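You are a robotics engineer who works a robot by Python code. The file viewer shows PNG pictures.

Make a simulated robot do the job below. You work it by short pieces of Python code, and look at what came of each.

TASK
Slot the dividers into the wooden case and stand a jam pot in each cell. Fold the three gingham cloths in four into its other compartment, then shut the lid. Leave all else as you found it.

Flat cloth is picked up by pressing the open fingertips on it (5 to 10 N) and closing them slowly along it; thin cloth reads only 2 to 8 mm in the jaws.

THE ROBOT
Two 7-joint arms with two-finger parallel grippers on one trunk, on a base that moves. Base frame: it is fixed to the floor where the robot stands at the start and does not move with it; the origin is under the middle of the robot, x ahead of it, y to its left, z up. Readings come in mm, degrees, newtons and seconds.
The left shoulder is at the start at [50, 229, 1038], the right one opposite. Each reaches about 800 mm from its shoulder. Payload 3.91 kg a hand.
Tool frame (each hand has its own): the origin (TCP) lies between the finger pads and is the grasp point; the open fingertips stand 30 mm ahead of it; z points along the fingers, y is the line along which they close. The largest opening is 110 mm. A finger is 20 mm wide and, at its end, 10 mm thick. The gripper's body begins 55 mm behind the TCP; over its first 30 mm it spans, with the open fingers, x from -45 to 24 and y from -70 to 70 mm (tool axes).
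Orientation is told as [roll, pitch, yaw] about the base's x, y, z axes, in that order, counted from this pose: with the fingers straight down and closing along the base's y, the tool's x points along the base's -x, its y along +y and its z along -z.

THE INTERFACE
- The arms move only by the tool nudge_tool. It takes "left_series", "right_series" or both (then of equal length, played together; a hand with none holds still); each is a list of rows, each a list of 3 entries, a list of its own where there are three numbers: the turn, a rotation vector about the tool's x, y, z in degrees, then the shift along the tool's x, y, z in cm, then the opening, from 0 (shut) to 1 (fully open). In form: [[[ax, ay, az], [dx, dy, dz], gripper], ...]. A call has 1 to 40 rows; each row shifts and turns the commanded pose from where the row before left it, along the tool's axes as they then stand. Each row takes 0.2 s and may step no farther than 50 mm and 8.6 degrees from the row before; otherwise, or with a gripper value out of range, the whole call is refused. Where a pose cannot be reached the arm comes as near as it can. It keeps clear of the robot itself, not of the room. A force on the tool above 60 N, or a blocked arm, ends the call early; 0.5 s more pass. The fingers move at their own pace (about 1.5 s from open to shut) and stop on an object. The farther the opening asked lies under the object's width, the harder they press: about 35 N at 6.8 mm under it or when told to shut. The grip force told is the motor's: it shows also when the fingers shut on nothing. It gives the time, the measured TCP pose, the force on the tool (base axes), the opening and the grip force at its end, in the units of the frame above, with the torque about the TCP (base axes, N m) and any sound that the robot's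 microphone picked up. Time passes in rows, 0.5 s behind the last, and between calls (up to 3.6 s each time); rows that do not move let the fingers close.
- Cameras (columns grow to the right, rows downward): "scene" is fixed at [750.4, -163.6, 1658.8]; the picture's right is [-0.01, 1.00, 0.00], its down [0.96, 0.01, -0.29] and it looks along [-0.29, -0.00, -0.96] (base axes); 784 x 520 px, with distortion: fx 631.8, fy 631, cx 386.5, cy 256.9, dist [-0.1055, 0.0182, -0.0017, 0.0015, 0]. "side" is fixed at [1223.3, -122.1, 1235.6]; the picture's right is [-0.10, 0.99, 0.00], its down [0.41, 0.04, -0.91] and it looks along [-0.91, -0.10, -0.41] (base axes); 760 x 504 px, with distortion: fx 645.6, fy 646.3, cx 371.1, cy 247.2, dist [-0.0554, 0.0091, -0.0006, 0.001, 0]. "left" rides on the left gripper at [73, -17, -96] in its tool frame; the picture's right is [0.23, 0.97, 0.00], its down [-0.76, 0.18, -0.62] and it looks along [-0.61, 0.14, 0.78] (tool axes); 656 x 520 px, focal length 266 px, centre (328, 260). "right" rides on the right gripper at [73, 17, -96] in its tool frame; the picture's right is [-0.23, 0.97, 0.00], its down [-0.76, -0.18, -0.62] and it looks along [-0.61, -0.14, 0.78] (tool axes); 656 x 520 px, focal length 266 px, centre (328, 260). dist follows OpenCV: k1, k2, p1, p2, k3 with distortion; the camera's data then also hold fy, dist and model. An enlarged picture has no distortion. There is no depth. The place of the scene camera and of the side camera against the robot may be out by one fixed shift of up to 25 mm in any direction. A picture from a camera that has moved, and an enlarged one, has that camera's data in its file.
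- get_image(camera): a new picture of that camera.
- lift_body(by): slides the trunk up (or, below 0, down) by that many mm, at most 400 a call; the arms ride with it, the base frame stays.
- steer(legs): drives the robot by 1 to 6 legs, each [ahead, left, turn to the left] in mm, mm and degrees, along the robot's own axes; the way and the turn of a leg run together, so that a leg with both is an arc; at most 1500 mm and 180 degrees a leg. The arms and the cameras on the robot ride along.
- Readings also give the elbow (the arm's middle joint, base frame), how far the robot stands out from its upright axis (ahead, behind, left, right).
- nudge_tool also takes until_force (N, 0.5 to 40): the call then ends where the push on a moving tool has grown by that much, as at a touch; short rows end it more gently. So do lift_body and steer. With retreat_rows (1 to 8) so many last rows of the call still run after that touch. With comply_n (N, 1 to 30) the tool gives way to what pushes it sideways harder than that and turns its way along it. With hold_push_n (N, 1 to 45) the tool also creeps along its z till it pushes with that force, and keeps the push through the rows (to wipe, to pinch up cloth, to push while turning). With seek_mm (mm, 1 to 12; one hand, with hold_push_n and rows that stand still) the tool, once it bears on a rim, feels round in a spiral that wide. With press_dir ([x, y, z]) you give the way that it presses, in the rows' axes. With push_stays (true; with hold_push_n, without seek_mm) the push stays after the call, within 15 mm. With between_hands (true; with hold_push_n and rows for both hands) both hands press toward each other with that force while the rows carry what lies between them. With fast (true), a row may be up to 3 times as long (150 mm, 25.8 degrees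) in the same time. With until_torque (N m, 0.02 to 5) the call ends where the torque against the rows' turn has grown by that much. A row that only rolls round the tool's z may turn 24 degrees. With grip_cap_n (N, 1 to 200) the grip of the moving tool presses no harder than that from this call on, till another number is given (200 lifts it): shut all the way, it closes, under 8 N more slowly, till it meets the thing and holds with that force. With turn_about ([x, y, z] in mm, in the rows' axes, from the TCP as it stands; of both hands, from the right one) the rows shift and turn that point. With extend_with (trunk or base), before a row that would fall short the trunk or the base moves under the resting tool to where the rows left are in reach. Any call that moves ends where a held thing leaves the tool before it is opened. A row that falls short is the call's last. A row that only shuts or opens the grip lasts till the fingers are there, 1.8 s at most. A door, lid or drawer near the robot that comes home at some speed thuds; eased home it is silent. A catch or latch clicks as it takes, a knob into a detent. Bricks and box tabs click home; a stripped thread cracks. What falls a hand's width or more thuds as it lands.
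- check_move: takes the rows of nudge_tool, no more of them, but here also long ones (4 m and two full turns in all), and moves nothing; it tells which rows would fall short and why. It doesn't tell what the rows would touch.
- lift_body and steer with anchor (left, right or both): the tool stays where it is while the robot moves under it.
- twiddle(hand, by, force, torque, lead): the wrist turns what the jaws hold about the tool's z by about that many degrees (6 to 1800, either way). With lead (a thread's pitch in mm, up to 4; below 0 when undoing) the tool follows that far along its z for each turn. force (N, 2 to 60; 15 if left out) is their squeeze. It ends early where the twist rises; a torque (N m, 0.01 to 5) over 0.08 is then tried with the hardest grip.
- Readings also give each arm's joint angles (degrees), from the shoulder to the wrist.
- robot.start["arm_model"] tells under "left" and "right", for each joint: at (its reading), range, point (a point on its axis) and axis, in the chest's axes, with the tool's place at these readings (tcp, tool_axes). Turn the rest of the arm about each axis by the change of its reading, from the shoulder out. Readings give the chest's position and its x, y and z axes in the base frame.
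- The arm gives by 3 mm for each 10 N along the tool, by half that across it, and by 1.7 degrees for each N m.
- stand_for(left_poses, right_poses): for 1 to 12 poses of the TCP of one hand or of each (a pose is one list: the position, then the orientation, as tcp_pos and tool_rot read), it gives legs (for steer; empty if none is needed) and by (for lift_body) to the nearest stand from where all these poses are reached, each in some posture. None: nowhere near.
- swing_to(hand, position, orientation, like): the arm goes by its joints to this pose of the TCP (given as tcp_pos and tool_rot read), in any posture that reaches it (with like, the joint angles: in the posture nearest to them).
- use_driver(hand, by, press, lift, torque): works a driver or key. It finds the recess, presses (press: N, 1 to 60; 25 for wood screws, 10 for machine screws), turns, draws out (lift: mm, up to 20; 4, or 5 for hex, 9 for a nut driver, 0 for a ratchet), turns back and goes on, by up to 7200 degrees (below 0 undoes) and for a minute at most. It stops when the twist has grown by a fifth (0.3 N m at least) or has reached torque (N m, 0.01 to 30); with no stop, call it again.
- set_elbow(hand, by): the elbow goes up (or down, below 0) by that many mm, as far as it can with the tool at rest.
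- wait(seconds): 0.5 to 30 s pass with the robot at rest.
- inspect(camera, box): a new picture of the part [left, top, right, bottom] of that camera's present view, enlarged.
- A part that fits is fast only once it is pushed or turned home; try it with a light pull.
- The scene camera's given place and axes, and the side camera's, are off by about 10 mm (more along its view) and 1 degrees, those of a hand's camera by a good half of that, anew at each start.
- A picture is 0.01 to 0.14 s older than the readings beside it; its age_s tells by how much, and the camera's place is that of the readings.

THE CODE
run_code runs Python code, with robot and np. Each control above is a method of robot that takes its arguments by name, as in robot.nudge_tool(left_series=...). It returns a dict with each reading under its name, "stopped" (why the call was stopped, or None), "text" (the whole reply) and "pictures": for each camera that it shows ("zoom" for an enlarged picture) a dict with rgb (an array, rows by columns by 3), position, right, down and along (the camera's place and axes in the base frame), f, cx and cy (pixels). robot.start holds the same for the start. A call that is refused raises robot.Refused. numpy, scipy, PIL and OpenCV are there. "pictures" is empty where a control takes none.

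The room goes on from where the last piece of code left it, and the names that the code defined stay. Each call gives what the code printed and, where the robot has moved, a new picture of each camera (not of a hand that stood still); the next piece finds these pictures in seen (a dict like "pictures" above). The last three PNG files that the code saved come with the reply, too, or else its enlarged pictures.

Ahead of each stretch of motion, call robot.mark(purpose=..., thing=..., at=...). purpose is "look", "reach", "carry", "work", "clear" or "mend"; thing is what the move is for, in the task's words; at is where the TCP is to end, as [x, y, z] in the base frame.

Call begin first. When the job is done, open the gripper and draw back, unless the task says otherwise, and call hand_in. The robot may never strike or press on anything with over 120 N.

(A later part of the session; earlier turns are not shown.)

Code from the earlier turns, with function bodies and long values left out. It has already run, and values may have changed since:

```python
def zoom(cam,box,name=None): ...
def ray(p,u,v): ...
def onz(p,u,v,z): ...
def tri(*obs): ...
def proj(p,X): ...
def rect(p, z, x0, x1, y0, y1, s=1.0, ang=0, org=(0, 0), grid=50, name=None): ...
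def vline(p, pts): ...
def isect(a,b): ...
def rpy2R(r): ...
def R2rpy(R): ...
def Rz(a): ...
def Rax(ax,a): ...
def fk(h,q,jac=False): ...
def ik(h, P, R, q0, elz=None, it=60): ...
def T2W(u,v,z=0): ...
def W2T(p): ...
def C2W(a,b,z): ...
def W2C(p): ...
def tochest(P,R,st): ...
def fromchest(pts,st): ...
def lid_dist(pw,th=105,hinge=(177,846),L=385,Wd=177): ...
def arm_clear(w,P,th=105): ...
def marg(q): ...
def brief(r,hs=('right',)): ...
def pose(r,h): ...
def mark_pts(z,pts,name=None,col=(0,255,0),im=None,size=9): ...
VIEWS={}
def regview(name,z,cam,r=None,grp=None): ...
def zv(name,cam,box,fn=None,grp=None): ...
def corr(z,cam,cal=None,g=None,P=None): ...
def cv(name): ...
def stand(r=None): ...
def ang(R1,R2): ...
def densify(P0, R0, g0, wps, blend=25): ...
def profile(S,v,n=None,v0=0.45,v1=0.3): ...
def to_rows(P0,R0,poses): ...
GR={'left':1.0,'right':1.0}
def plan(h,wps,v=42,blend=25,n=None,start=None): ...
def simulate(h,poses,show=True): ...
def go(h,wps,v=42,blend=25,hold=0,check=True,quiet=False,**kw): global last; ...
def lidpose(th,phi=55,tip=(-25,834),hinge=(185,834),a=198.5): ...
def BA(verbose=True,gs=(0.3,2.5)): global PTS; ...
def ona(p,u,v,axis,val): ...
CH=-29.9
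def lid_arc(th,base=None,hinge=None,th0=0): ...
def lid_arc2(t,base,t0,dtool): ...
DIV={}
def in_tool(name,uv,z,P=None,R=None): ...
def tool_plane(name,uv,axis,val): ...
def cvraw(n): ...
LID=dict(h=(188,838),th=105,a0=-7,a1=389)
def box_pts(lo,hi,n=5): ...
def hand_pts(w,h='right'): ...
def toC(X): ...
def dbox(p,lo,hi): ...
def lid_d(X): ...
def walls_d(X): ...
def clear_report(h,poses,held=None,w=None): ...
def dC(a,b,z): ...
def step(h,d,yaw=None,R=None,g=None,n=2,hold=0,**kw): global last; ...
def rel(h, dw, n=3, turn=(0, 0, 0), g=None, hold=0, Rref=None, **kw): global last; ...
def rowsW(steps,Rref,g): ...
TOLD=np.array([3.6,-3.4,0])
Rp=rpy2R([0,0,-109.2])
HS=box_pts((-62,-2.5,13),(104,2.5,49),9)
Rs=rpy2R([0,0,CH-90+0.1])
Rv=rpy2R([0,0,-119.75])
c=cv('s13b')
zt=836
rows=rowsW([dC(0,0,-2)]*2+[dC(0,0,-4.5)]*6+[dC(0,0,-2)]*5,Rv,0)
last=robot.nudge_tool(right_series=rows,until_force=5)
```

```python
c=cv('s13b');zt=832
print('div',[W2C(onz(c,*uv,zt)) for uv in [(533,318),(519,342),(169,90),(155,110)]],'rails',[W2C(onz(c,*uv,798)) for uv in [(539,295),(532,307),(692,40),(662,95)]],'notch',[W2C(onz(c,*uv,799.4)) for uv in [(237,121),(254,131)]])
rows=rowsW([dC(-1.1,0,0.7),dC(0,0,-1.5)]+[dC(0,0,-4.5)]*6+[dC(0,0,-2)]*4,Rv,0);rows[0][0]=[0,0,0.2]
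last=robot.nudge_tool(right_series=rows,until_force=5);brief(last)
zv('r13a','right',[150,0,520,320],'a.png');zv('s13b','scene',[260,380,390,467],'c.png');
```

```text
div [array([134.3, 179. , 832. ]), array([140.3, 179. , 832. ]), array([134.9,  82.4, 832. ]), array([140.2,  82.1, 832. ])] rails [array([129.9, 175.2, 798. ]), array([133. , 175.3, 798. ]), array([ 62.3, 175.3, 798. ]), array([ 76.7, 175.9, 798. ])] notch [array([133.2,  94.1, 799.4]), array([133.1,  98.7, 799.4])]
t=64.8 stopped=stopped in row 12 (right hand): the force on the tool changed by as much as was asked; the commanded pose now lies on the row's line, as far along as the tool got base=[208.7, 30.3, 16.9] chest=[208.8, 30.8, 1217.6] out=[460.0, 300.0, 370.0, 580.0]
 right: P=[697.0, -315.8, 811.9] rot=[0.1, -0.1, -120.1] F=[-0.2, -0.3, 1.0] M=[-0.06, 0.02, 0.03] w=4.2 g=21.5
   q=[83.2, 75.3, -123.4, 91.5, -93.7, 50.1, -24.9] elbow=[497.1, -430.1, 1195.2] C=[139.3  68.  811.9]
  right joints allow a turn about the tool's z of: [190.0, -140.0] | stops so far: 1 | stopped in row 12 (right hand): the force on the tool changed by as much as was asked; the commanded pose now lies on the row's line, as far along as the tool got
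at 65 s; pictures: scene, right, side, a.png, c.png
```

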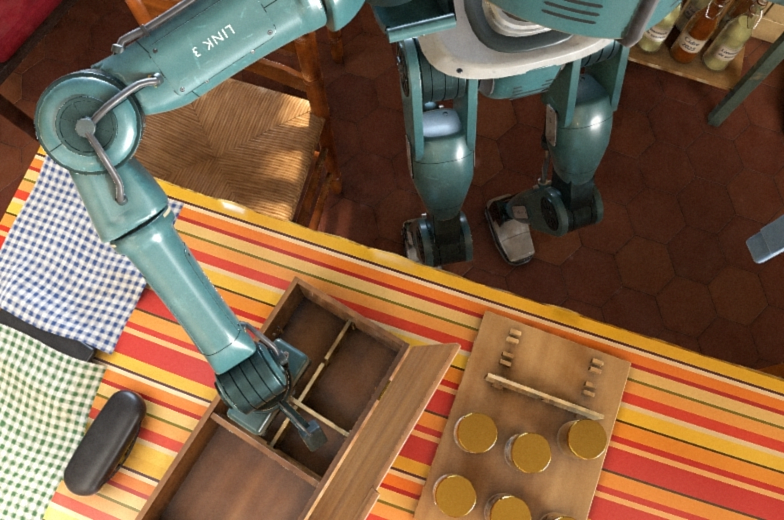

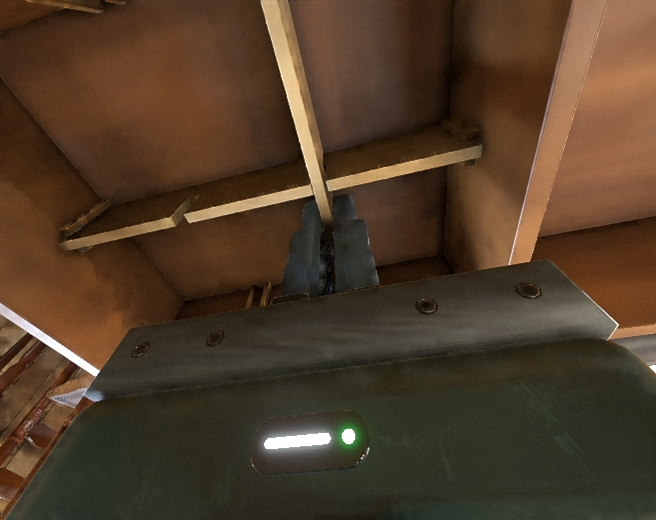

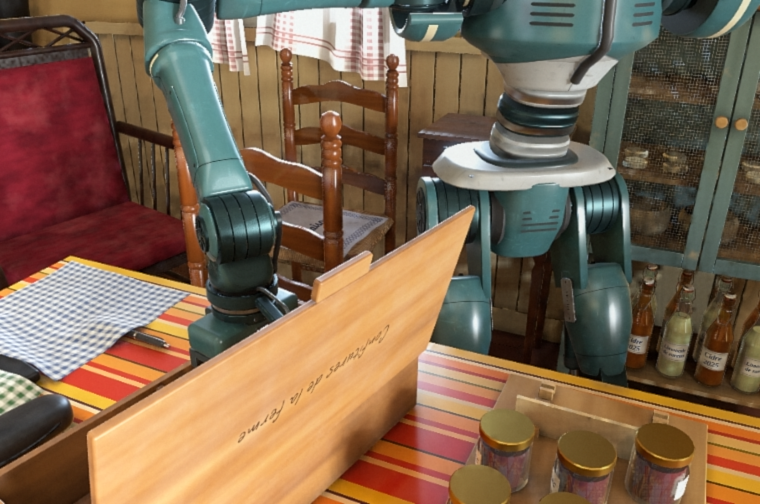

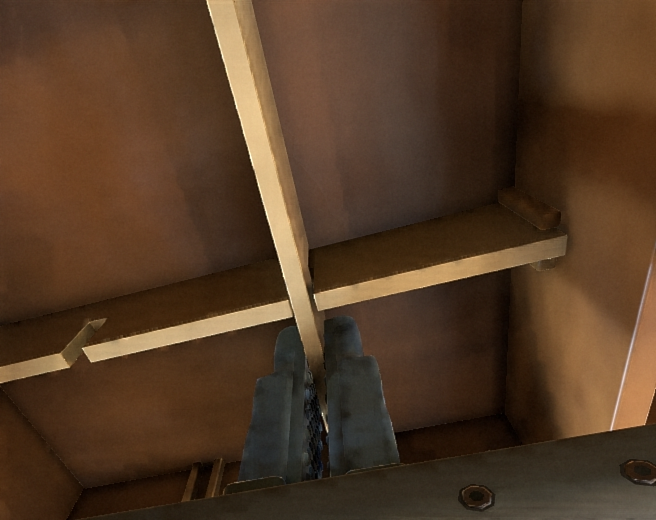

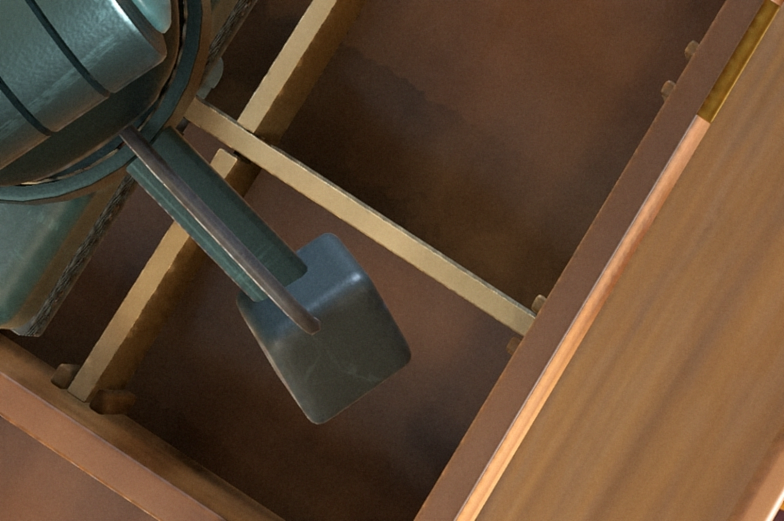

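```python
def lid_angle():
    z=zoom('side',[420,160,520,260],'b.png');return z
z=lid_angle();VIEWS['tmp']=dict(z=z,cam='side',grp=None)
print(tri((corr(seen['scene'],'scene'),460,344),(corr(seen['side'],'side'),476,207)));X=W2C(tri((corr(seen['scene'],'scene'),460,344),(corr(seen['side'],'side'),476,207))[0]);print(X,np.degrees(np.arctan2(X[2]-838,-(X[1]-7-188))))
LID['th']=108
cB=(DIV['B0']+DIV['B1'])/2+TOLD;gB=cB-24*Rp[:,0]
P,R=pose(last,'right')
wps=[(P+[0,0,75],Rs,0.18),(C2W(10,62,895),Rs,0.18),(C2W(-75,105,895),Rs,0.18),(C2W(-105,240,895),rpy2R([0,0,-112]),0.18),(np.r_[gB[:2],890],Rp,0.18),(np.r_[gB[:2],845],Rp,0.18),(np.r_[gB[:2],814],Rp,0.18)]
rows,poses=plan('right',wps,v=44,blend=40);clear_report('right',poses)
q0=last['right_joint angles'];st=stand()
for elz in (0,20,40):
    q,ep,er,pts=ik('right',*tochest(P,R,st),q0,elz=elz);sv=last['right_joint angles'];last['right_joint angles']=q;print(elz,q,pts[3][2]);clear_report('right',poses);last['right_joint angles']=sv
```

```text
(array([ 656.6,  -90.9, 1012.3]), [1.6, 1.6])
[  -7.8  242.9 1012.3] 105.35477031750864
hand-lid [38, 48, 56, 59, 61, 54, 37, 32, 42, 29, 26, 14, 25, 50, 62, 62, 62] 
hand-walls [45, 46, 48, 48, 28, 26, 33, 54, 65, 73, 87, 102, 125, 154, 143, 131, 127] 
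arm-lid [125, 135, 143, 147, 149, 142, 129, 115, 94, 78, 70, 59, 54, 56, 32, 12, 3] 
held [] 
q [  79.2   30.6 -114.8   88.8 -100.1   59.9    9. ] err 0.0
0 [  98.3   71.3 -143.9   91.6  -88.    43.9  -24.8] -0.04941644856826066
hand-lid [38, 48, 56, 59, 61, 54, 37, 32, 42, 29, 26, 14, 25, 50, 62, 62, 62] 
hand-walls [45, 46, 48, 48, 28, 26, 33, 54, 65, 73, 87, 102, 125, 154, 143, 131, 127] 
arm-lid [125, 135, 143, 147, 149, 142, 129, 115, 94, 78, 71, 62, 59, 64, 43, 24, 16] 
held [] 
q [  87.6   26.1 -128.    88.8  -91.7   50.9   10.2] err 0.1
20 [  98.8   71.  -144.7   91.6  -87.7   43.6  -24.8] 0.9382128196800359
hand-lid [38, 48, 56, 59, 61, 54, 37, 32, 42, 29, 26, 14, 25, 50, 62, 62, 62] 
hand-walls [45, 46, 48, 48, 28, 26, 33, 54, 65, 73, 87, 102, 125, 154, 143, 131, 127] 
arm-lid [125, 135, 143, 147, 149, 142, 129, 115, 94, 78, 71, 62, 59, 64, 43, 24, 16] 
held [] 
q [  87.7   26.  -128.1   88.8  -91.7   50.9   10.2] err 0.1
40 [  96.5   72.  -141.3   91.6  -88.9   44.9  -24.7] -3.28879892198467
hand-lid [38, 48, 56, 59, 61, 54, 37, 32, 42, 29, 26, 14, 25, 50, 62, 62, 62] 
hand-walls [45, 46, 48, 48, 28, 26, 33, 54, 65, 73, 87, 102, 125, 154, 143, 131, 127] 
arm-lid [125, 135, 143, 147, 149, 142, 129, 115, 94, 78, 71, 62, 59, 64, 43, 24, 15] 
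held [] 
q [  87.3   26.3 -127.5   88.8  -92.1   51.3   10.2] err 0.1
at 65 s; pictures: b.png
```

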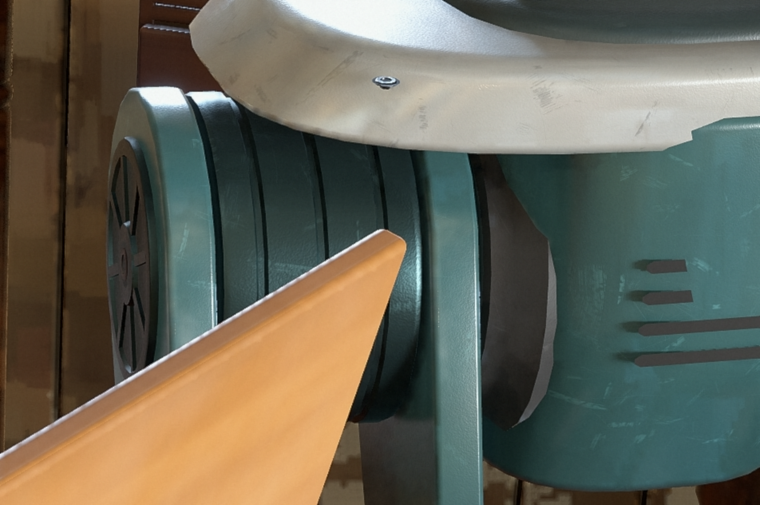

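```python
LID['th']=105.5
c=cv('l2a');POT={k:PTS[k].copy() for k in ('p1','p2','p3','p4','p5')}
p6=onz(cv('l1b'),362,385,827);p6b=onz(cv('l'),538,530,827);print(p6,p6b,onz(cv('l1b'),294,356,827),POT['p5']);POT['p6']=p6+(POT['p5']-onz(cv('l1b'),294,356,827))
for k in POT: print(k,POT[k],W2C(POT[k]))
def evalstand(st,tilt=0,elz=-10):
    out=[];R=Rax(Rz(CH)[:,1],-tilt)@rpy2R([0,0,CH]);mn=999;j4=999
    for k in POT:
        P=POT[k]+TOLD+[0,0,-13]-30*R[:,2];q,ep,er,pts=ik('right',*tochest(P,R,st),[85,40,-115,85,-95,60,-80],elz=elz,it=30);W_=fromchest(pts,st)
        cl=lid_d(np.array([W_[3]+(W_[5]-W_[3])*t for t in np.linspace(0,1,15)])).min()-40;out.append((int(cl),int(q[3]),int(ep)))
    for P in [C2W(176,55,815),C2W(176,130,815),C2W(-70,150,900)]:
        P=P-30*R[:,2];q,ep,er,pts=ik('right',*tochest(P,R,st),[85,90,-120,100,-95,60,-100],elz=elz,it=30);out.append((int(q[1]),int(q[3]),int(ep)))
    return out
for v in (760,820):
  for hd in (17,30,42):
    for z in (1218,1275):
        st=(*T2W(-322,v)[:2],hd,z);print(v,hd,z,evalstand(st))
```

```text
[873.4  59.5 827. ] [869.9  59.4 827. ] [848.7 -10.3 827. ] [847.4  -9.8 827.8]
p1 [742.4 -51.  827.3] [ 46.7 320.2 827.3]
p2 [767.5  18.6 826.8] [ 33.8 393.1 826.8]
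p3 [749.8  92.7 826.3] [-18.5 448.4 826.3]
p4 [822.4 -79.5 827.7] [130.2 335.4 827.7]
p5 [847.4  -9.8 827.8] [117.2 408.2 827.8]
p6 [872.1  60.  827.8] [103.8 481.1 827.8]
760 17 1218 [(20, 92, 0), (62, 81, 0), (94, 78, 0), (31, 69, 0), (77, 57, 0), (108, 35, 0), (82, 82, 0), (72, 80, 0), (90, 140, 0)]
760 17 1275 [(31, 84, 0), (86, 73, 0), (126, 70, 0), (39, 61, 0), (90, 46, 0), (104, 13, 1), (71, 74, 0), (61, 73, 0), (83, 135, 0)]
760 30 1218 [(20, 103, 0), (62, 94, 0), (96, 92, 0), (27, 83, 0), (73, 74, 0), (118, 60, 0), (104, 87, 0), (95, 88, 0), (108, 130, 45)]
760 30 1275 [(31, 95, 0), (86, 87, 0), (129, 85, 0), (38, 75, 0), (98, 66, 0), (141, 51, 0), (94, 79, 0), (85, 80, 0), (108, 140, 0)]
760 42 1218 [(20, 110, 0), (62, 103, 0), (97, 103, 0), (26, 91, 0), (72, 85, 0), (115, 75, 0), (123, 87, 0), (114, 90, 0), (135, 130, 52)]
760 42 1275 [(31, 102, 0), (86, 96, 0), (131, 95, 0), (36, 84, 0), (96, 77, 0), (152, 66, 0), (112, 79, 0), (104, 83, 0), (136, 142, 0)]
820 17 1218 [(20, 97, 0), (62, 89, 0), (94, 89, 0), (32, 75, 0), (76, 67, 0), (124, 53, 0), (87, 77, 0), (78, 78, 0), (106, 141, 0)]
820 17 1275 [(31, 90, 0), (86, 82, 0), (128, 81, 0), (41, 67, 0), (98, 58, 0), (134, 42, 0), (76, 68, 0), (67, 70, 0), (99, 135, 0)]
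820 30 1218 [(20, 107, 0), (61, 101, 0), (96, 101, 0), (30, 87, 0), (74, 81, 0), (117, 71, 0), (108, 80, 0), (100, 84, 0), (127, 130, 41)]
820 30 1275 [(31, 99, 0), (86, 93, 0), (130, 94, 0), (39, 79, 0), (100, 73, 0), (151, 63, 0), (96, 72, 0), (90, 76, 0), (126, 139, 0)]
820 42 1218 [(20, 112, 0), (61, 108, 0), (97, 110, 0), (31, 93, 0), (73, 90, 0), (115, 83, 0), (125, 78, 0), (119, 85, 0), (140, 139, 16)]
820 42 1275 [(30, 105, 0), (86, 101, 0), (132, 103, 0), (37, 86, 0), (98, 82, 0), (156, 75, 0), (113, 70, 0), (108, 77, 0), (144, 139, 0)]
at 65 s; pictures: none, as the robot has not moved
```

```python
robot.mark(purpose='clear',thing='a short divider',at=[697.,-316.,895.])
last=robot.nudge_tool(right_series=[[[0,0,0],[0,0,0],0.18],[[0,0,0],[0,0,-1.0],0.18],[[0,0,0],[0,0,-1.5],0.18]]);GR['right']=0.18
last=robot.lift_body(by=58);brief(last)
robot.mark(purpose='reach',thing='the second short divider',at=[float(gB[0]),float(gB[1]),814.])
wps=[(C2W(10,62,897),Rs,0.18),(C2W(-75,105,897),Rs,0.18),(C2W(-100,215,897),rpy2R([0,0,-116]),0.18)]
rows,poses=plan('right',wps,v=44,blend=40);clear_report('right',poses)
go('right',wps,v=44,blend=40)
```

```text
t=67.3 stopped=None base=[208.7, 30.3, 16.9] chest=[209.0, 30.6, 1276.0] out=[460.0, 300.0, 370.0, 590.0]
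 right: P=[696.8, -316.1, 894.5] rot=[0.1, -0.2, -120.2] F=[0.4, -0.2, 0.1] M=[0.04, 0.06, 0.0] w=19.2 g=0.1
   q=[84.2, 78.4, -119.6, 94.6, -94.8, 55.0, -24.9] elbow=[485.0, -439.1, 1257.9] C=[139.3  67.7 894.5]
  stops so far: 1
hand-lid [53, 54, 56, 52, 38, 26, 40, 27, 29, 31] 
hand-walls [52, 51, 37, 28, 29, 47, 63, 71, 77, 81] 
arm-lid [138, 140, 142, 138, 126, 115, 99, 81, 75, 74] 
held [] 
q [  78.4   51.1 -118.3  123.8 -119.2   64.5   34.3] err 0.0
t=69.8 stopped=None base=[208.6, 30.3, 16.9] chest=[208.8, 30.7, 1276.4] out=[460.0, 300.0, 370.0, 530.0]
 right: P=[561.8, -68.7, 897.8] rot=[0.3, 0.1, -115.9] F=[0.3, 0.1, 0.4] M=[-0.01, 0.03, 0.01] w=19.2 g=0.1
   q=[76.1, 51.7, -115.6, 124.1, -120.2, 66.2, 33.7] elbow=[579.9, -339.2, 1218.1] C=[-101.   214.8  897.8]
  right joints allow a turn about the tool's z of: [150.0, -220.0] | stops so far: 1
at 70 s; pictures: scene, right, left, side
```

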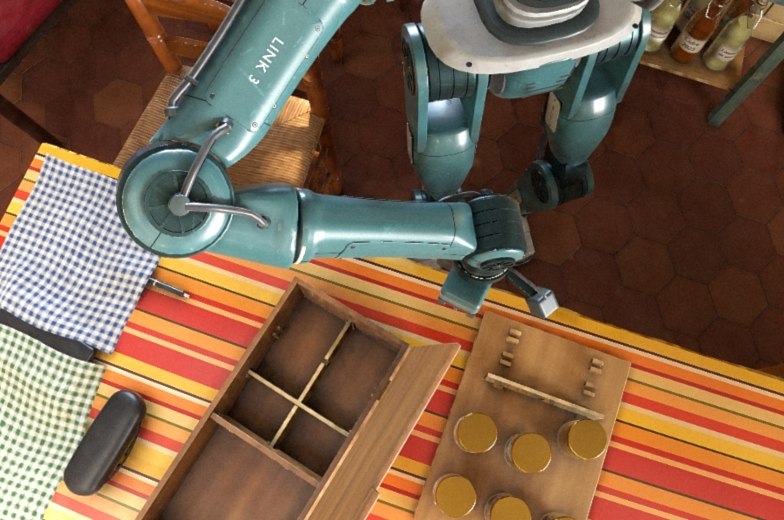

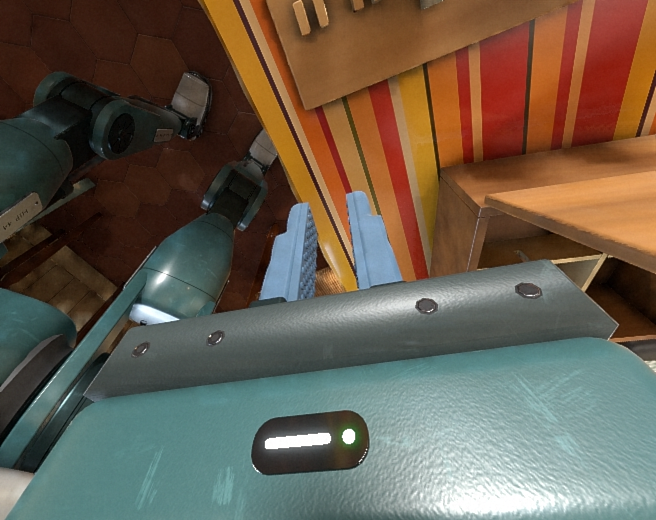

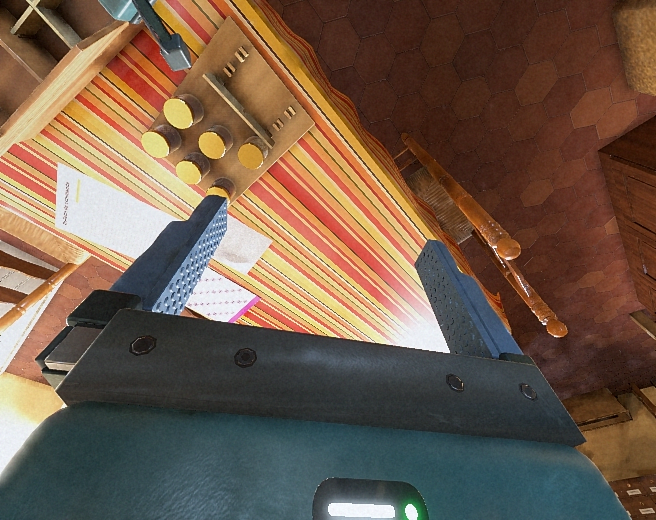

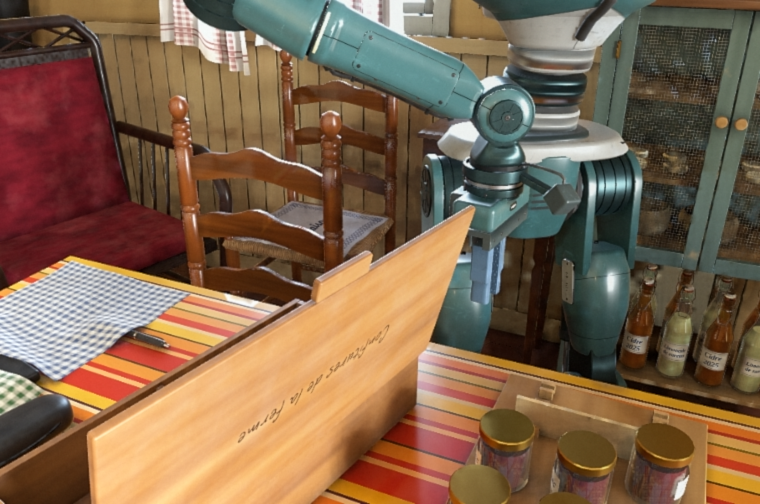

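```python
S3=dict(seen)
last=robot.steer(legs=[[55,86,5]]);brief(last);print(W2T(last['robot x, y, heading']))
wps=[(np.r_[gB[:2],885],Rp,0.18),(np.r_[gB[:2],843],Rp,0.18)]
rows,poses=plan('right',wps+[(np.r_[gB[:2],814],Rp,0.18)],v=35,blend=30);clear_report('right',poses)
```

```text
t=71.5 stopped=None base=[231.5, 128.9, 22.0] chest=[232.2, 130.3, 1276.5] out=[460.0, 300.0, 370.0, 530.0]
 right: P=[592.4, 61.8, 898.0] rot=[0.3, 0.2, -110.8] F=[0.0, -0.1, 0.2] M=[0.01, -0.01, 0.01] w=19.2 g=0.1
   q=[76.1, 51.8, -115.6, 124.2, -120.2, 66.1, 33.7] elbow=[634.1, -206.2, 1218.8] C=[-139.6  343.2  898. ]
  stops so far: 1
[-324.5  798. ]
hand-lid [95, 79, 68, 66, 70, 70, 70] 
hand-walls [182, 171, 163, 157, 139, 130, 127] 
arm-lid [92, 83, 72, 61, 40, 26, 20] 
held [] 
q [  70.7   50.9 -117.6   98.  -112.6   51.     9.5] err 0.0
at 71 s; pictures: scene, right, left, side
```

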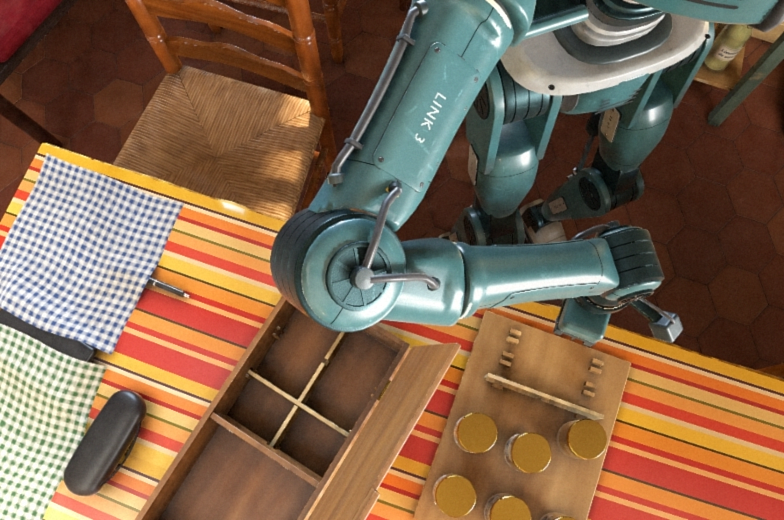

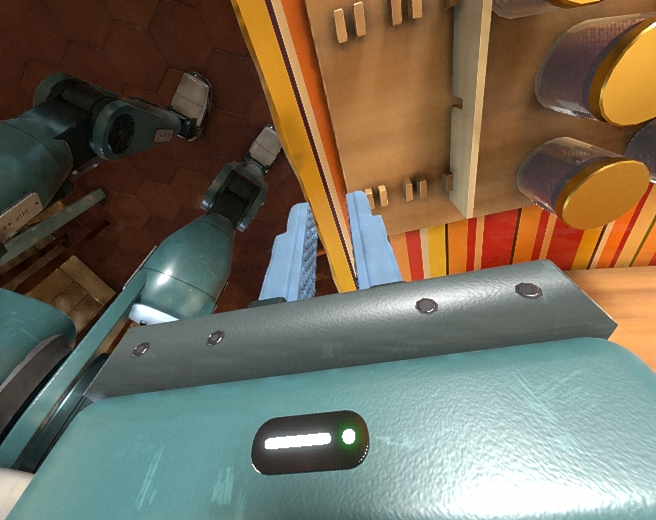

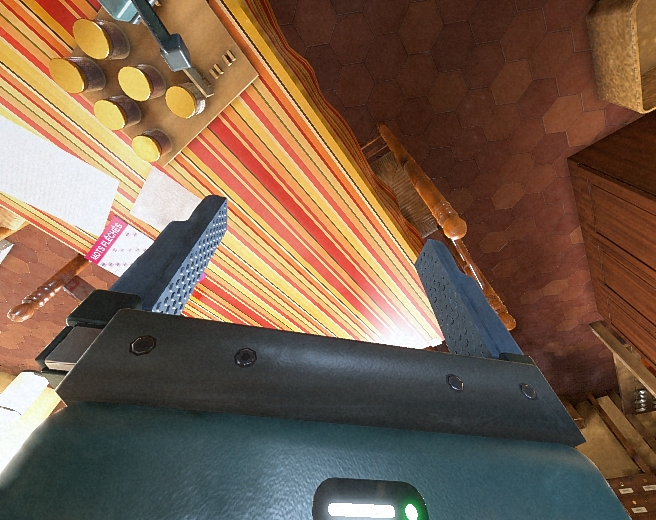

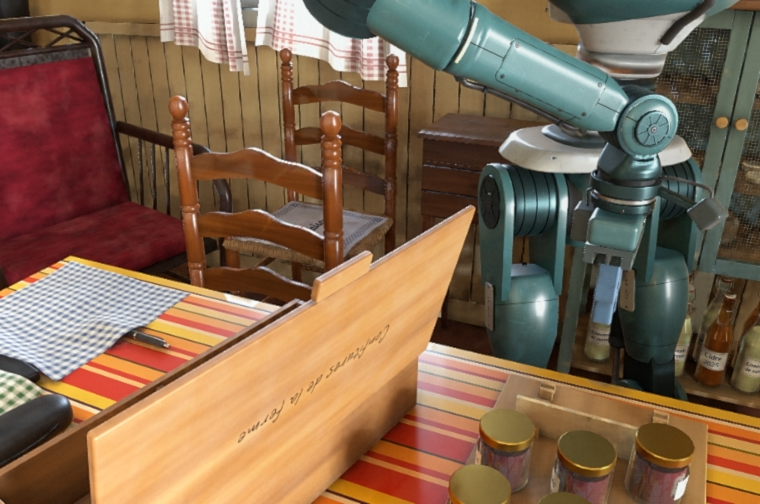

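```python
S4=dict(seen)
go('right',wps,v=35,blend=30)
zv('r14a','right',[220,0,460,300],'a.png');
```

```text
t=73.0 stopped=None base=[231.5, 129.3, 22.0] chest=[232.1, 130.2, 1276.9] out=[470.0, 300.0, 370.0, 540.0]
 right: P=[687.4, 19.2, 843.0] rot=[0.1, 0.0, -109.1] F=[-0.1, 0.1, 0.0] M=[-0.01, -0.02, 0.01] w=19.2 g=0.0
   q=[73.9, 53.3, -116.7, 102.4, -111.5, 54.6, 9.4] elbow=[628.0, -214.1, 1213.2] C=[-36.  353.6 843. ]
  right joints allow a turn about the tool's z of: [170.0, -190.0] | stops so far: 1
at 73 s; pictures: scene, right, side, a.png
```

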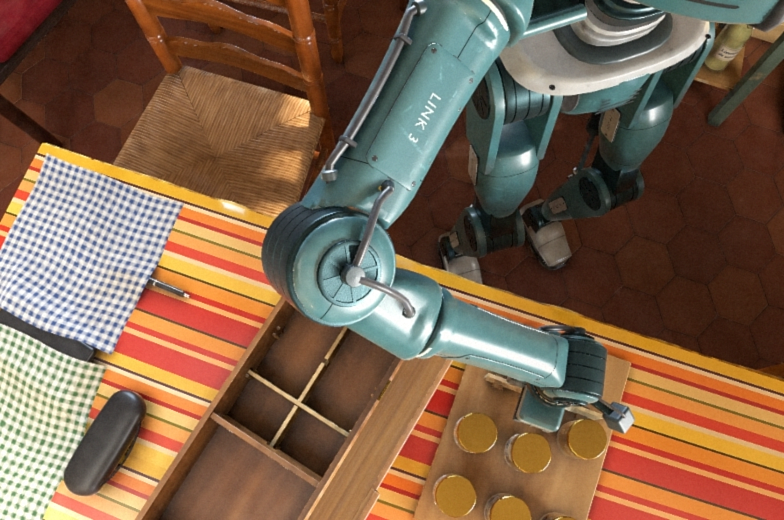

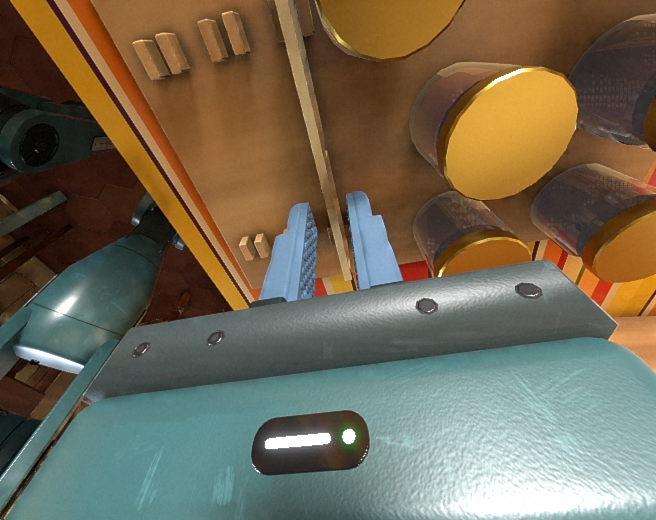

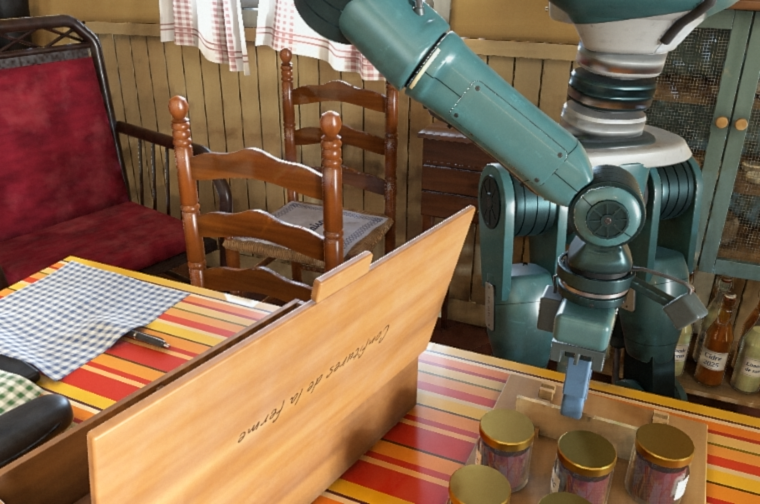

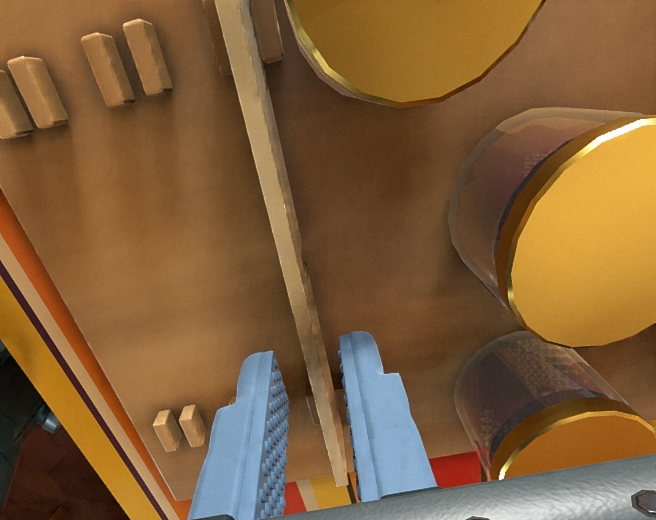

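```python
rows=[[[0,0,0.15],[0,-0.01,1.0],0.17],[[0,0,0.15],[0,-0.01,1.25],0.17],[[0,0,0.1],[0,0,0.68],0.16],[[0,0,0],[0,0,0],0.0]]
last=robot.nudge_tool(right_series=rows);GR['right']=0;brief(last)
Rs=rpy2R([0,0,-120.0]);P,R=pose(last,'right')
tgt=C2W(72.2,68.5,889)
wps=[(P+[0,0,80],R,0),(C2W(-105,250,903),rpy2R([0,0,-115]),0),(C2W(-72,105,903),Rs,0),(C2W(5,60,903),Rs,0),(C2W(55,66,901),Rs,0),(tgt,Rs,0)]
rows,poses=plan('right',wps,v=40,blend=45);clear_report('right',poses,HS,5);print(robot.check_move(right_series=rows)['text'])
```

```text
t=74.9 stopped=None base=[231.5, 129.3, 22.0] chest=[232.0, 130.1, 1276.9] out=[470.0, 300.0, 370.0, 530.0]
 right: P=[687.2, 18.6, 814.1] rot=[0.1, 0.0, -109.6] F=[0.2, 0.2, 0.3] M=[-0.02, 0.03, 0.03] w=4.2 g=25.2
   q=[70.1, 50.8, -116.8, 97.8, -112.9, 51.4, 9.7] elbow=[629.0, -203.9, 1197.0] C=[-35.8 353.  814.1]
  right joints allow a turn about the tool's z of: [170.0, -190.0] | stops so far: 1
hand-lid [69, 68, 54, 34, 22, 25, 27, 26, 35, 25, 41, 57, 57, 53, 50] 
hand-walls [132, 148, 150, 130, 112, 99, 86, 77, 69, 54, 37, 34, 42, 53, 51] 
arm-lid [30, 50, 65, 65, 68, 73, 76, 83, 101, 117, 130, 143, 144, 138, 135] 
held [99, 90, 74, 60, 67, 81, 85, 78, 69, 51, 23, 15, 14, 8, 2] 
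q [  74.   102.3 -116.9  105.   -99.1   48.1  -32.6] err 0.0
every row is in reach
at 75 s; pictures: scene, right, side
```

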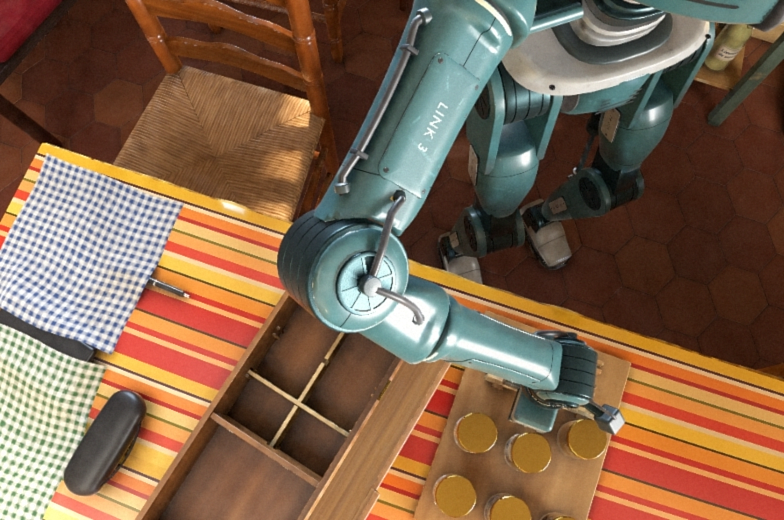

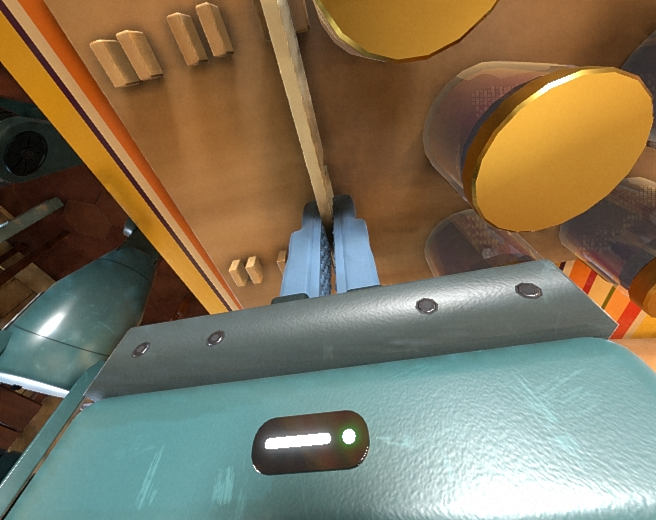

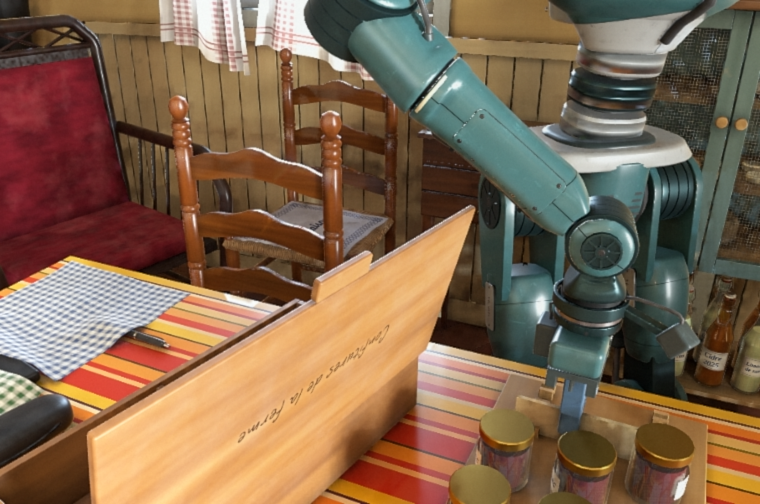

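```python
robot.mark(purpose='carry',thing='the second short divider',at=[float(x) for x in C2W(72.2,68.5,812)])
if go('right',wps,v=40,blend=45):
    zv('r15a','right',[150,0,520,320],'a.png');zv('s15b','scene',[290,340,410,420],'c.png')
```

```text
t=78.5 stopped=None base=[231.5, 129.3, 22.0] chest=[231.9, 130.0, 1275.8] out=[460.0, 300.0, 370.0, 590.0]
 right: P=[640.0, -281.9, 889.0] rot=[0.0, 0.0, -120.2] F=[-0.2, 0.1, 0.2] M=[-0.02, -0.03, 0.0] w=4.2 g=21.3
   q=[73.0, 102.0, -115.8, 105.0, -99.0, 48.2, -32.3] elbow=[433.9, -366.1, 1281.2] C=[ 73.  69. 889.]
  right joints allow a turn about the tool's z of: [200.0, -140.0] | stops so far: 1
at 78 s; pictures: scene, right, side, a.png, c.png
```

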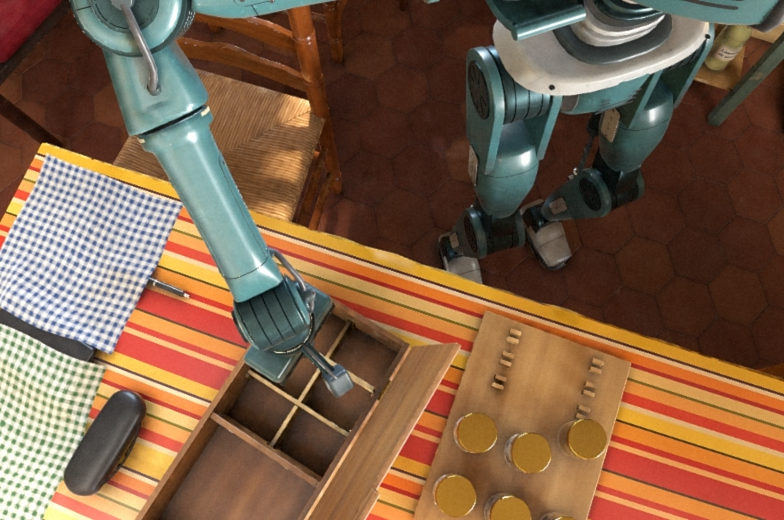

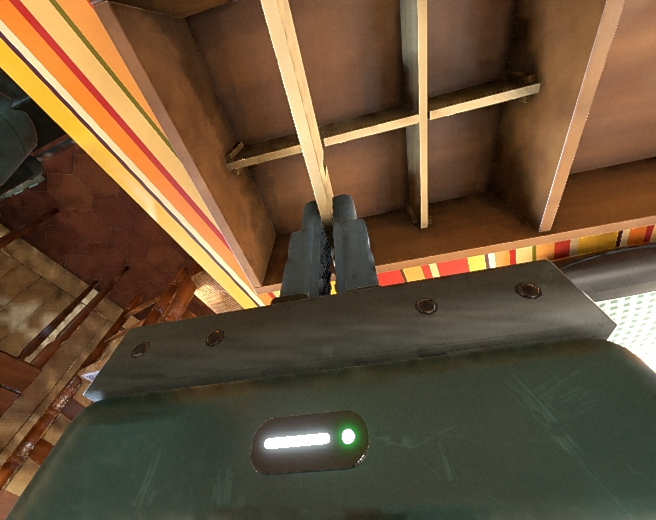

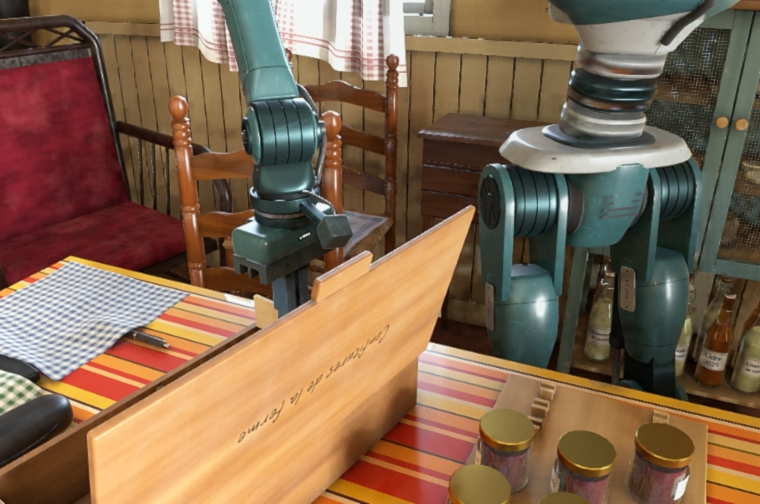

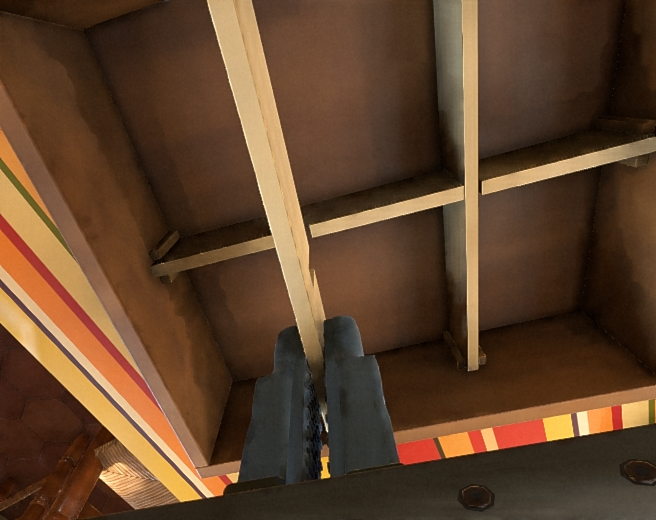

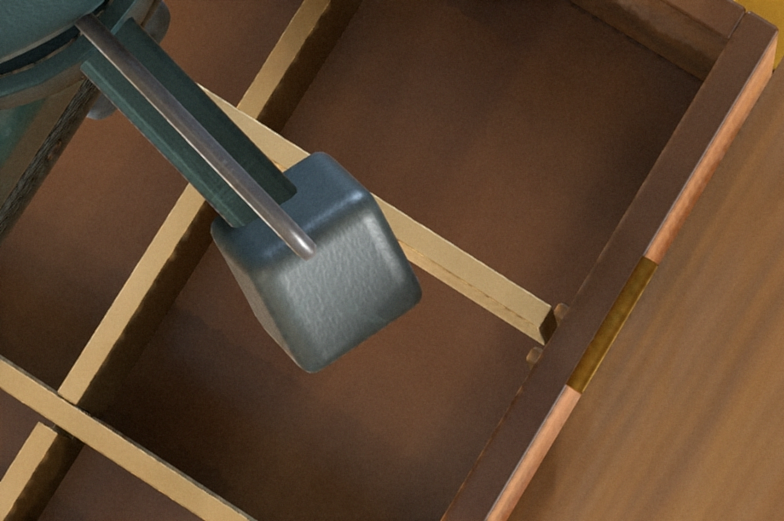

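```python
c=cv('s15b');zt=875.5
print('end top',[W2C(onz(c,*uv,zt)) for uv in [(553,306),(540,329),(200,84),(372,193),(398,238)]],'bottom',[W2C(onz(c,*uv,zt-35)) for uv in [(560,324),(545,346),(404,256)]])
print('wall',[W2C(onz(c,*uv,838)) for uv in [(565,318),(530,375),(746,11),(442,519)]],'rails',[W2C(onz(c,*uv,798)) for uv in [(561,303),(553,315),(534,346),(526,359)]])
print('seated',[W2C(onz(c,*uv,799)) for uv in [(0,357),(254,519),(0,385),(211,519)]])
c=cvraw('r15a')
print('hand: notch',[W2C(onz(c,*uv,799.4)) for uv in [(309,225),(311,238)]],'seated',[W2C(onz(c,*uv,799)) for uv in [(463,0),(477,0),(468,371),(479,370)]],'long',[W2C(onz(c,*uv,799.4)) for uv in [(465,187),(465,200),(151,266),(156,276)]])
print('hand: div',[W2C(onz(c,*uv,zt)) for uv in [(207,0),(233,0),(277,250),(293,247)]],'notch',ona(c,314,268,0,75.5),ona(c,309,249,0,75.5))
```

```text
end top [array([ 68.7, 179.6, 875.5]), array([ 73.8, 179.8, 875.5]), array([ 68. ,  97.6, 875.5]), array([ 68.5, 138. , 875.5]), array([ 73.3, 147. , 875.5])] bottom [array([ 68.9, 180.4, 840.5]), array([ 74.2, 180. , 840.5]), array([ 73.7, 146.1, 840.5])]
wall [array([ 67.2, 180.4, 838. ]), array([ 80.5, 180.3, 838. ]), array([ -5.6, 180. , 838. ]), array([113.6, 180. , 838. ])] rails [array([ 62.5, 175.6, 798. ]), array([ 65.5, 175.4, 798. ]), array([ 73.1, 175.3, 798. ]), array([ 76.3, 175.3, 798. ])]
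seated [array([133.6,  79.6, 799. ]), array([133.8, 143.7, 799. ]), array([138.5,  82.9, 799. ]), array([138.4, 136. , 799. ])]
hand: notch [array([ 74.8,  94.6, 799.4]), array([ 74.4,  89.5, 799.4])] seated [array([138.8, 148.4, 799. ]), array([143.1, 147.4, 799. ]), array([137.8,   6.9, 799. ]), array([143.4,   6.2, 799. ])] long [array([138.1,  94. , 799.4]), array([138. ,  89.3, 799.4]), array([  3.7,  94.3, 799.4]), array([  3.9,  89.8, 799.4])]
hand: div [array([ 70.4, 156. , 875.5]), array([ 75.2, 154.9, 875.5]), array([ 70.2, 108.5, 875.5]), array([ 74.4, 108.3, 875.5])] notch [ 75.5  89.2 836.8] [ 75.5  96.5 838.9]
at 78 s; pictures: none, as the robot has not moved
```

```python
Rv=rpy2R([0,0,-120])
rows=rowsW([dC(-1.2,-0.7,0),dC(0,0,-1.5)]+[dC(0,0,-4.75)]*8,Rv,0);rows[0][0]=[0,0,-0.3]
last=robot.nudge_tool(right_series=rows,until_force=4);brief(last)
zv('r15a','right',[150,0,520,320],'a.png');zv('s15b','scene',[290,340,410,420],'c.png');
```

```text
t=81.0 stopped=None base=[231.5, 129.2, 22.0] chest=[231.9, 130.0, 1275.8] out=[460.0, 300.0, 370.0, 590.0]
 right: P=[638.0, -281.3, 848.6] rot=[0.0, -0.1, -119.7] F=[0.2, 0.0, -0.5] M=[-0.01, 0.02, 0.0] w=4.2 g=21.5
   q=[69.4, 95.8, -120.3, 100.0, -99.1, 39.8, -30.5] elbow=[464.1, -358.0, 1271.1] C=[ 71.   68.5 848.6]
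  right joints allow a turn about the tool's z of: [200.0, -140.0] | stops so far: 1
at 81 s; pictures: scene, right, side, a.png, c.png
```

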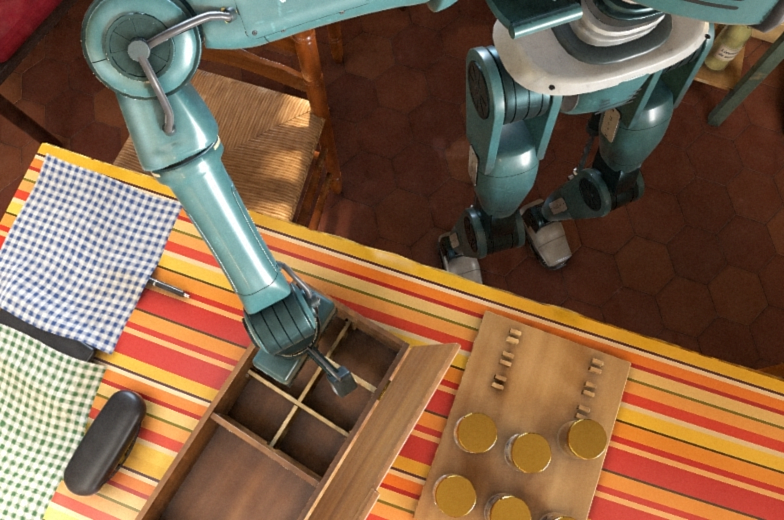

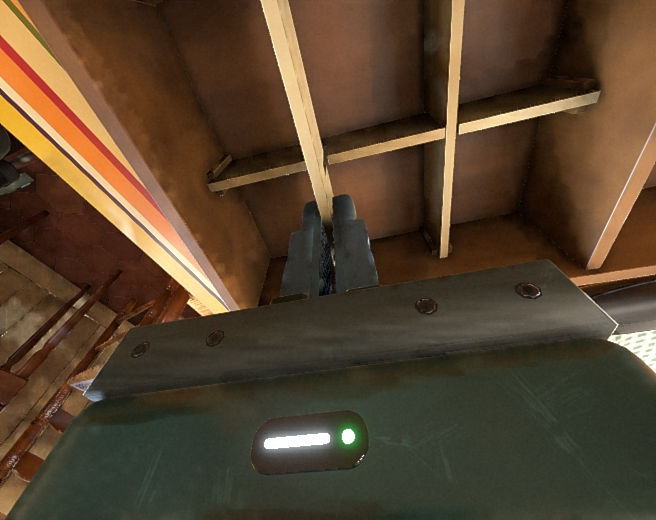

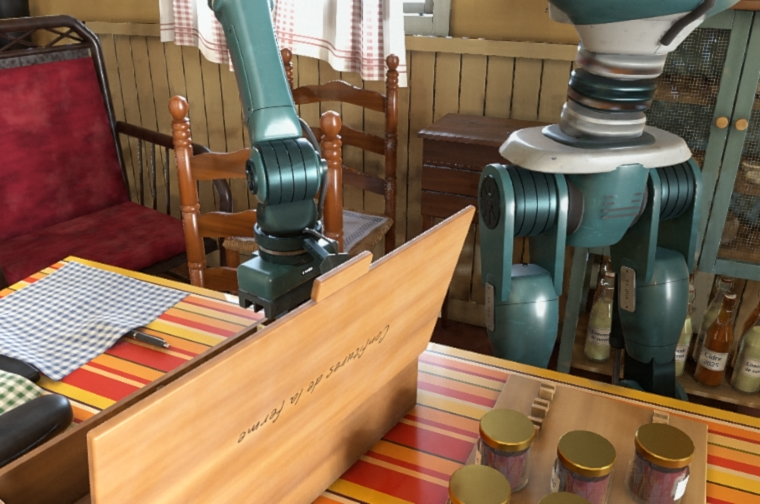

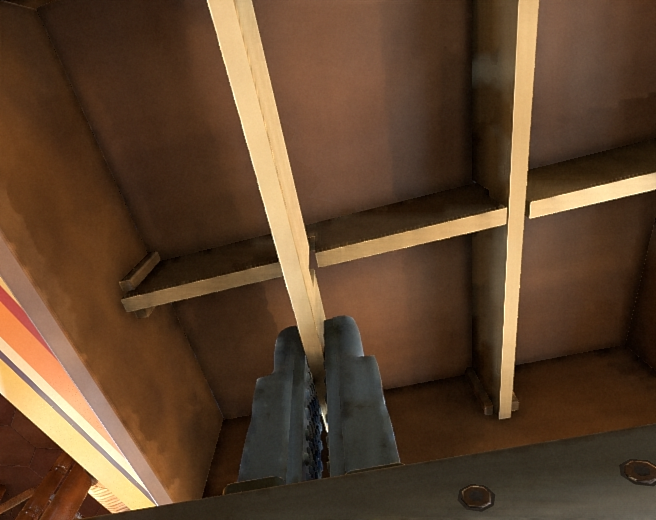

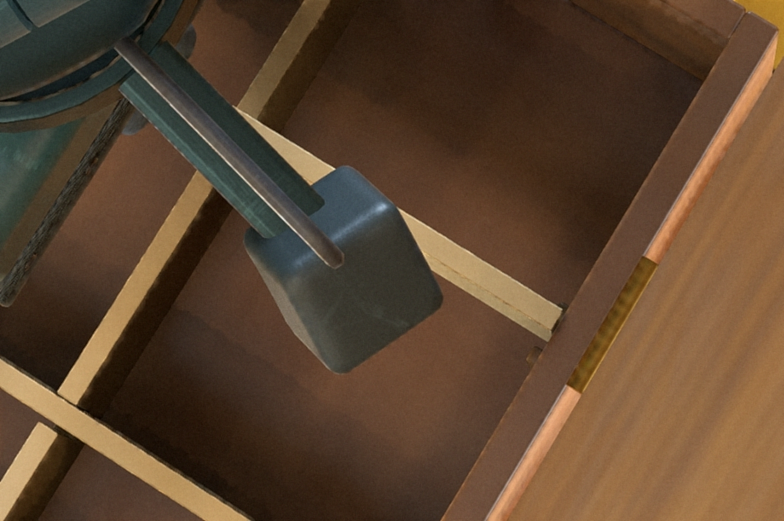

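```python
c=cv('s15b');zt=835.1
E=[W2C(onz(c,*uv,zt)) for uv in [(562,310),(550,330),(233,105),(397,206),(422,250)]];B_=[W2C(onz(c,*uv,zt-35)) for uv in [(549,342),(434,274)]]
print(E,B_)
c=cvraw('r15a')
print('hand: notch',[W2C(onz(c,*uv,799.4)) for uv in [(315,254),(318,267)]],'seated',[W2C(onz(c,*uv,799)) for uv in [(519,0),(539,0),(499,419),(512,418)]])
print('hand: div',[W2C(onz(c,*uv,zt)) for uv in [(207,0),(233,0),(277,250),(293,247)]])
```

```text
[array([ 66. , 178.9, 835.1]), array([ 70.6, 178.9, 835.1]), array([ 65.6,  98.9, 835.1]), array([ 65.6, 139. , 835.1]), array([ 70.5, 148.1, 835.1])] [array([ 70.8, 177.8, 800.1]), array([ 71.4, 149.4, 800.1])]
hand: notch [array([ 74.9,  94. , 799.4]), array([ 75. ,  89.5, 799.4])] seated [array([139. , 143.3, 799. ]), array([144. , 142.1, 799. ]), array([138.8,   5.9, 799. ]), array([144.4,   5.2, 799. ])]
hand: div [array([ 67.5, 155.4, 835.1]), array([ 72.4, 154.3, 835.1]), array([ 67.8, 107.8, 835.1]), array([ 72. , 107.6, 835.1])]
at 81 s; pictures: none, as the robot has not moved
```

```python
rows=rowsW([dC(1.2,0,0),dC(0,0,-1.5),dC(0,0,-2)]+[dC(0,0,-4.5)]*6+[dC(0,0,-2)]*5,Rv,0)
last=robot.nudge_tool(right_series=rows,until_force=5);brief(last)
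zv('r15a','right',[150,0,520,320],'a.png');zv('s15b','scene',[290,340,410,420],'c.png');
```

```text
t=84.3 stopped=stopped in row 14 (right hand): the force on the tool changed by as much as was asked; the commanded pose now lies on the row's line, as far along as the tool got base=[231.5, 129.3, 22.0] chest=[231.9, 130.1, 1275.7] out=[460.0, 300.0, 370.0, 590.0]
 right: P=[639.1, -282.0, 813.0] rot=[0.1, -0.1, -119.6] F=[-0.1, 0.2, 0.6] M=[0.0, 0.01, 0.0] w=4.2 g=21.0
   q=[65.3, 89.3, -123.1, 94.2, -97.2, 32.5, -29.5] elbow=[491.8, -346.2, 1257.0] C=[ 72.3  68.5 813. ]
  right joints allow a turn about the tool's z of: [200.0, -140.0] | stops so far: 1 | stopped in row 14 (right hand): the force on the tool changed by as much as was asked; the commanded pose now lies on the row's line, as far along as the tool got
at 84 s; pictures: scene, right, side, a.png, c.png
```

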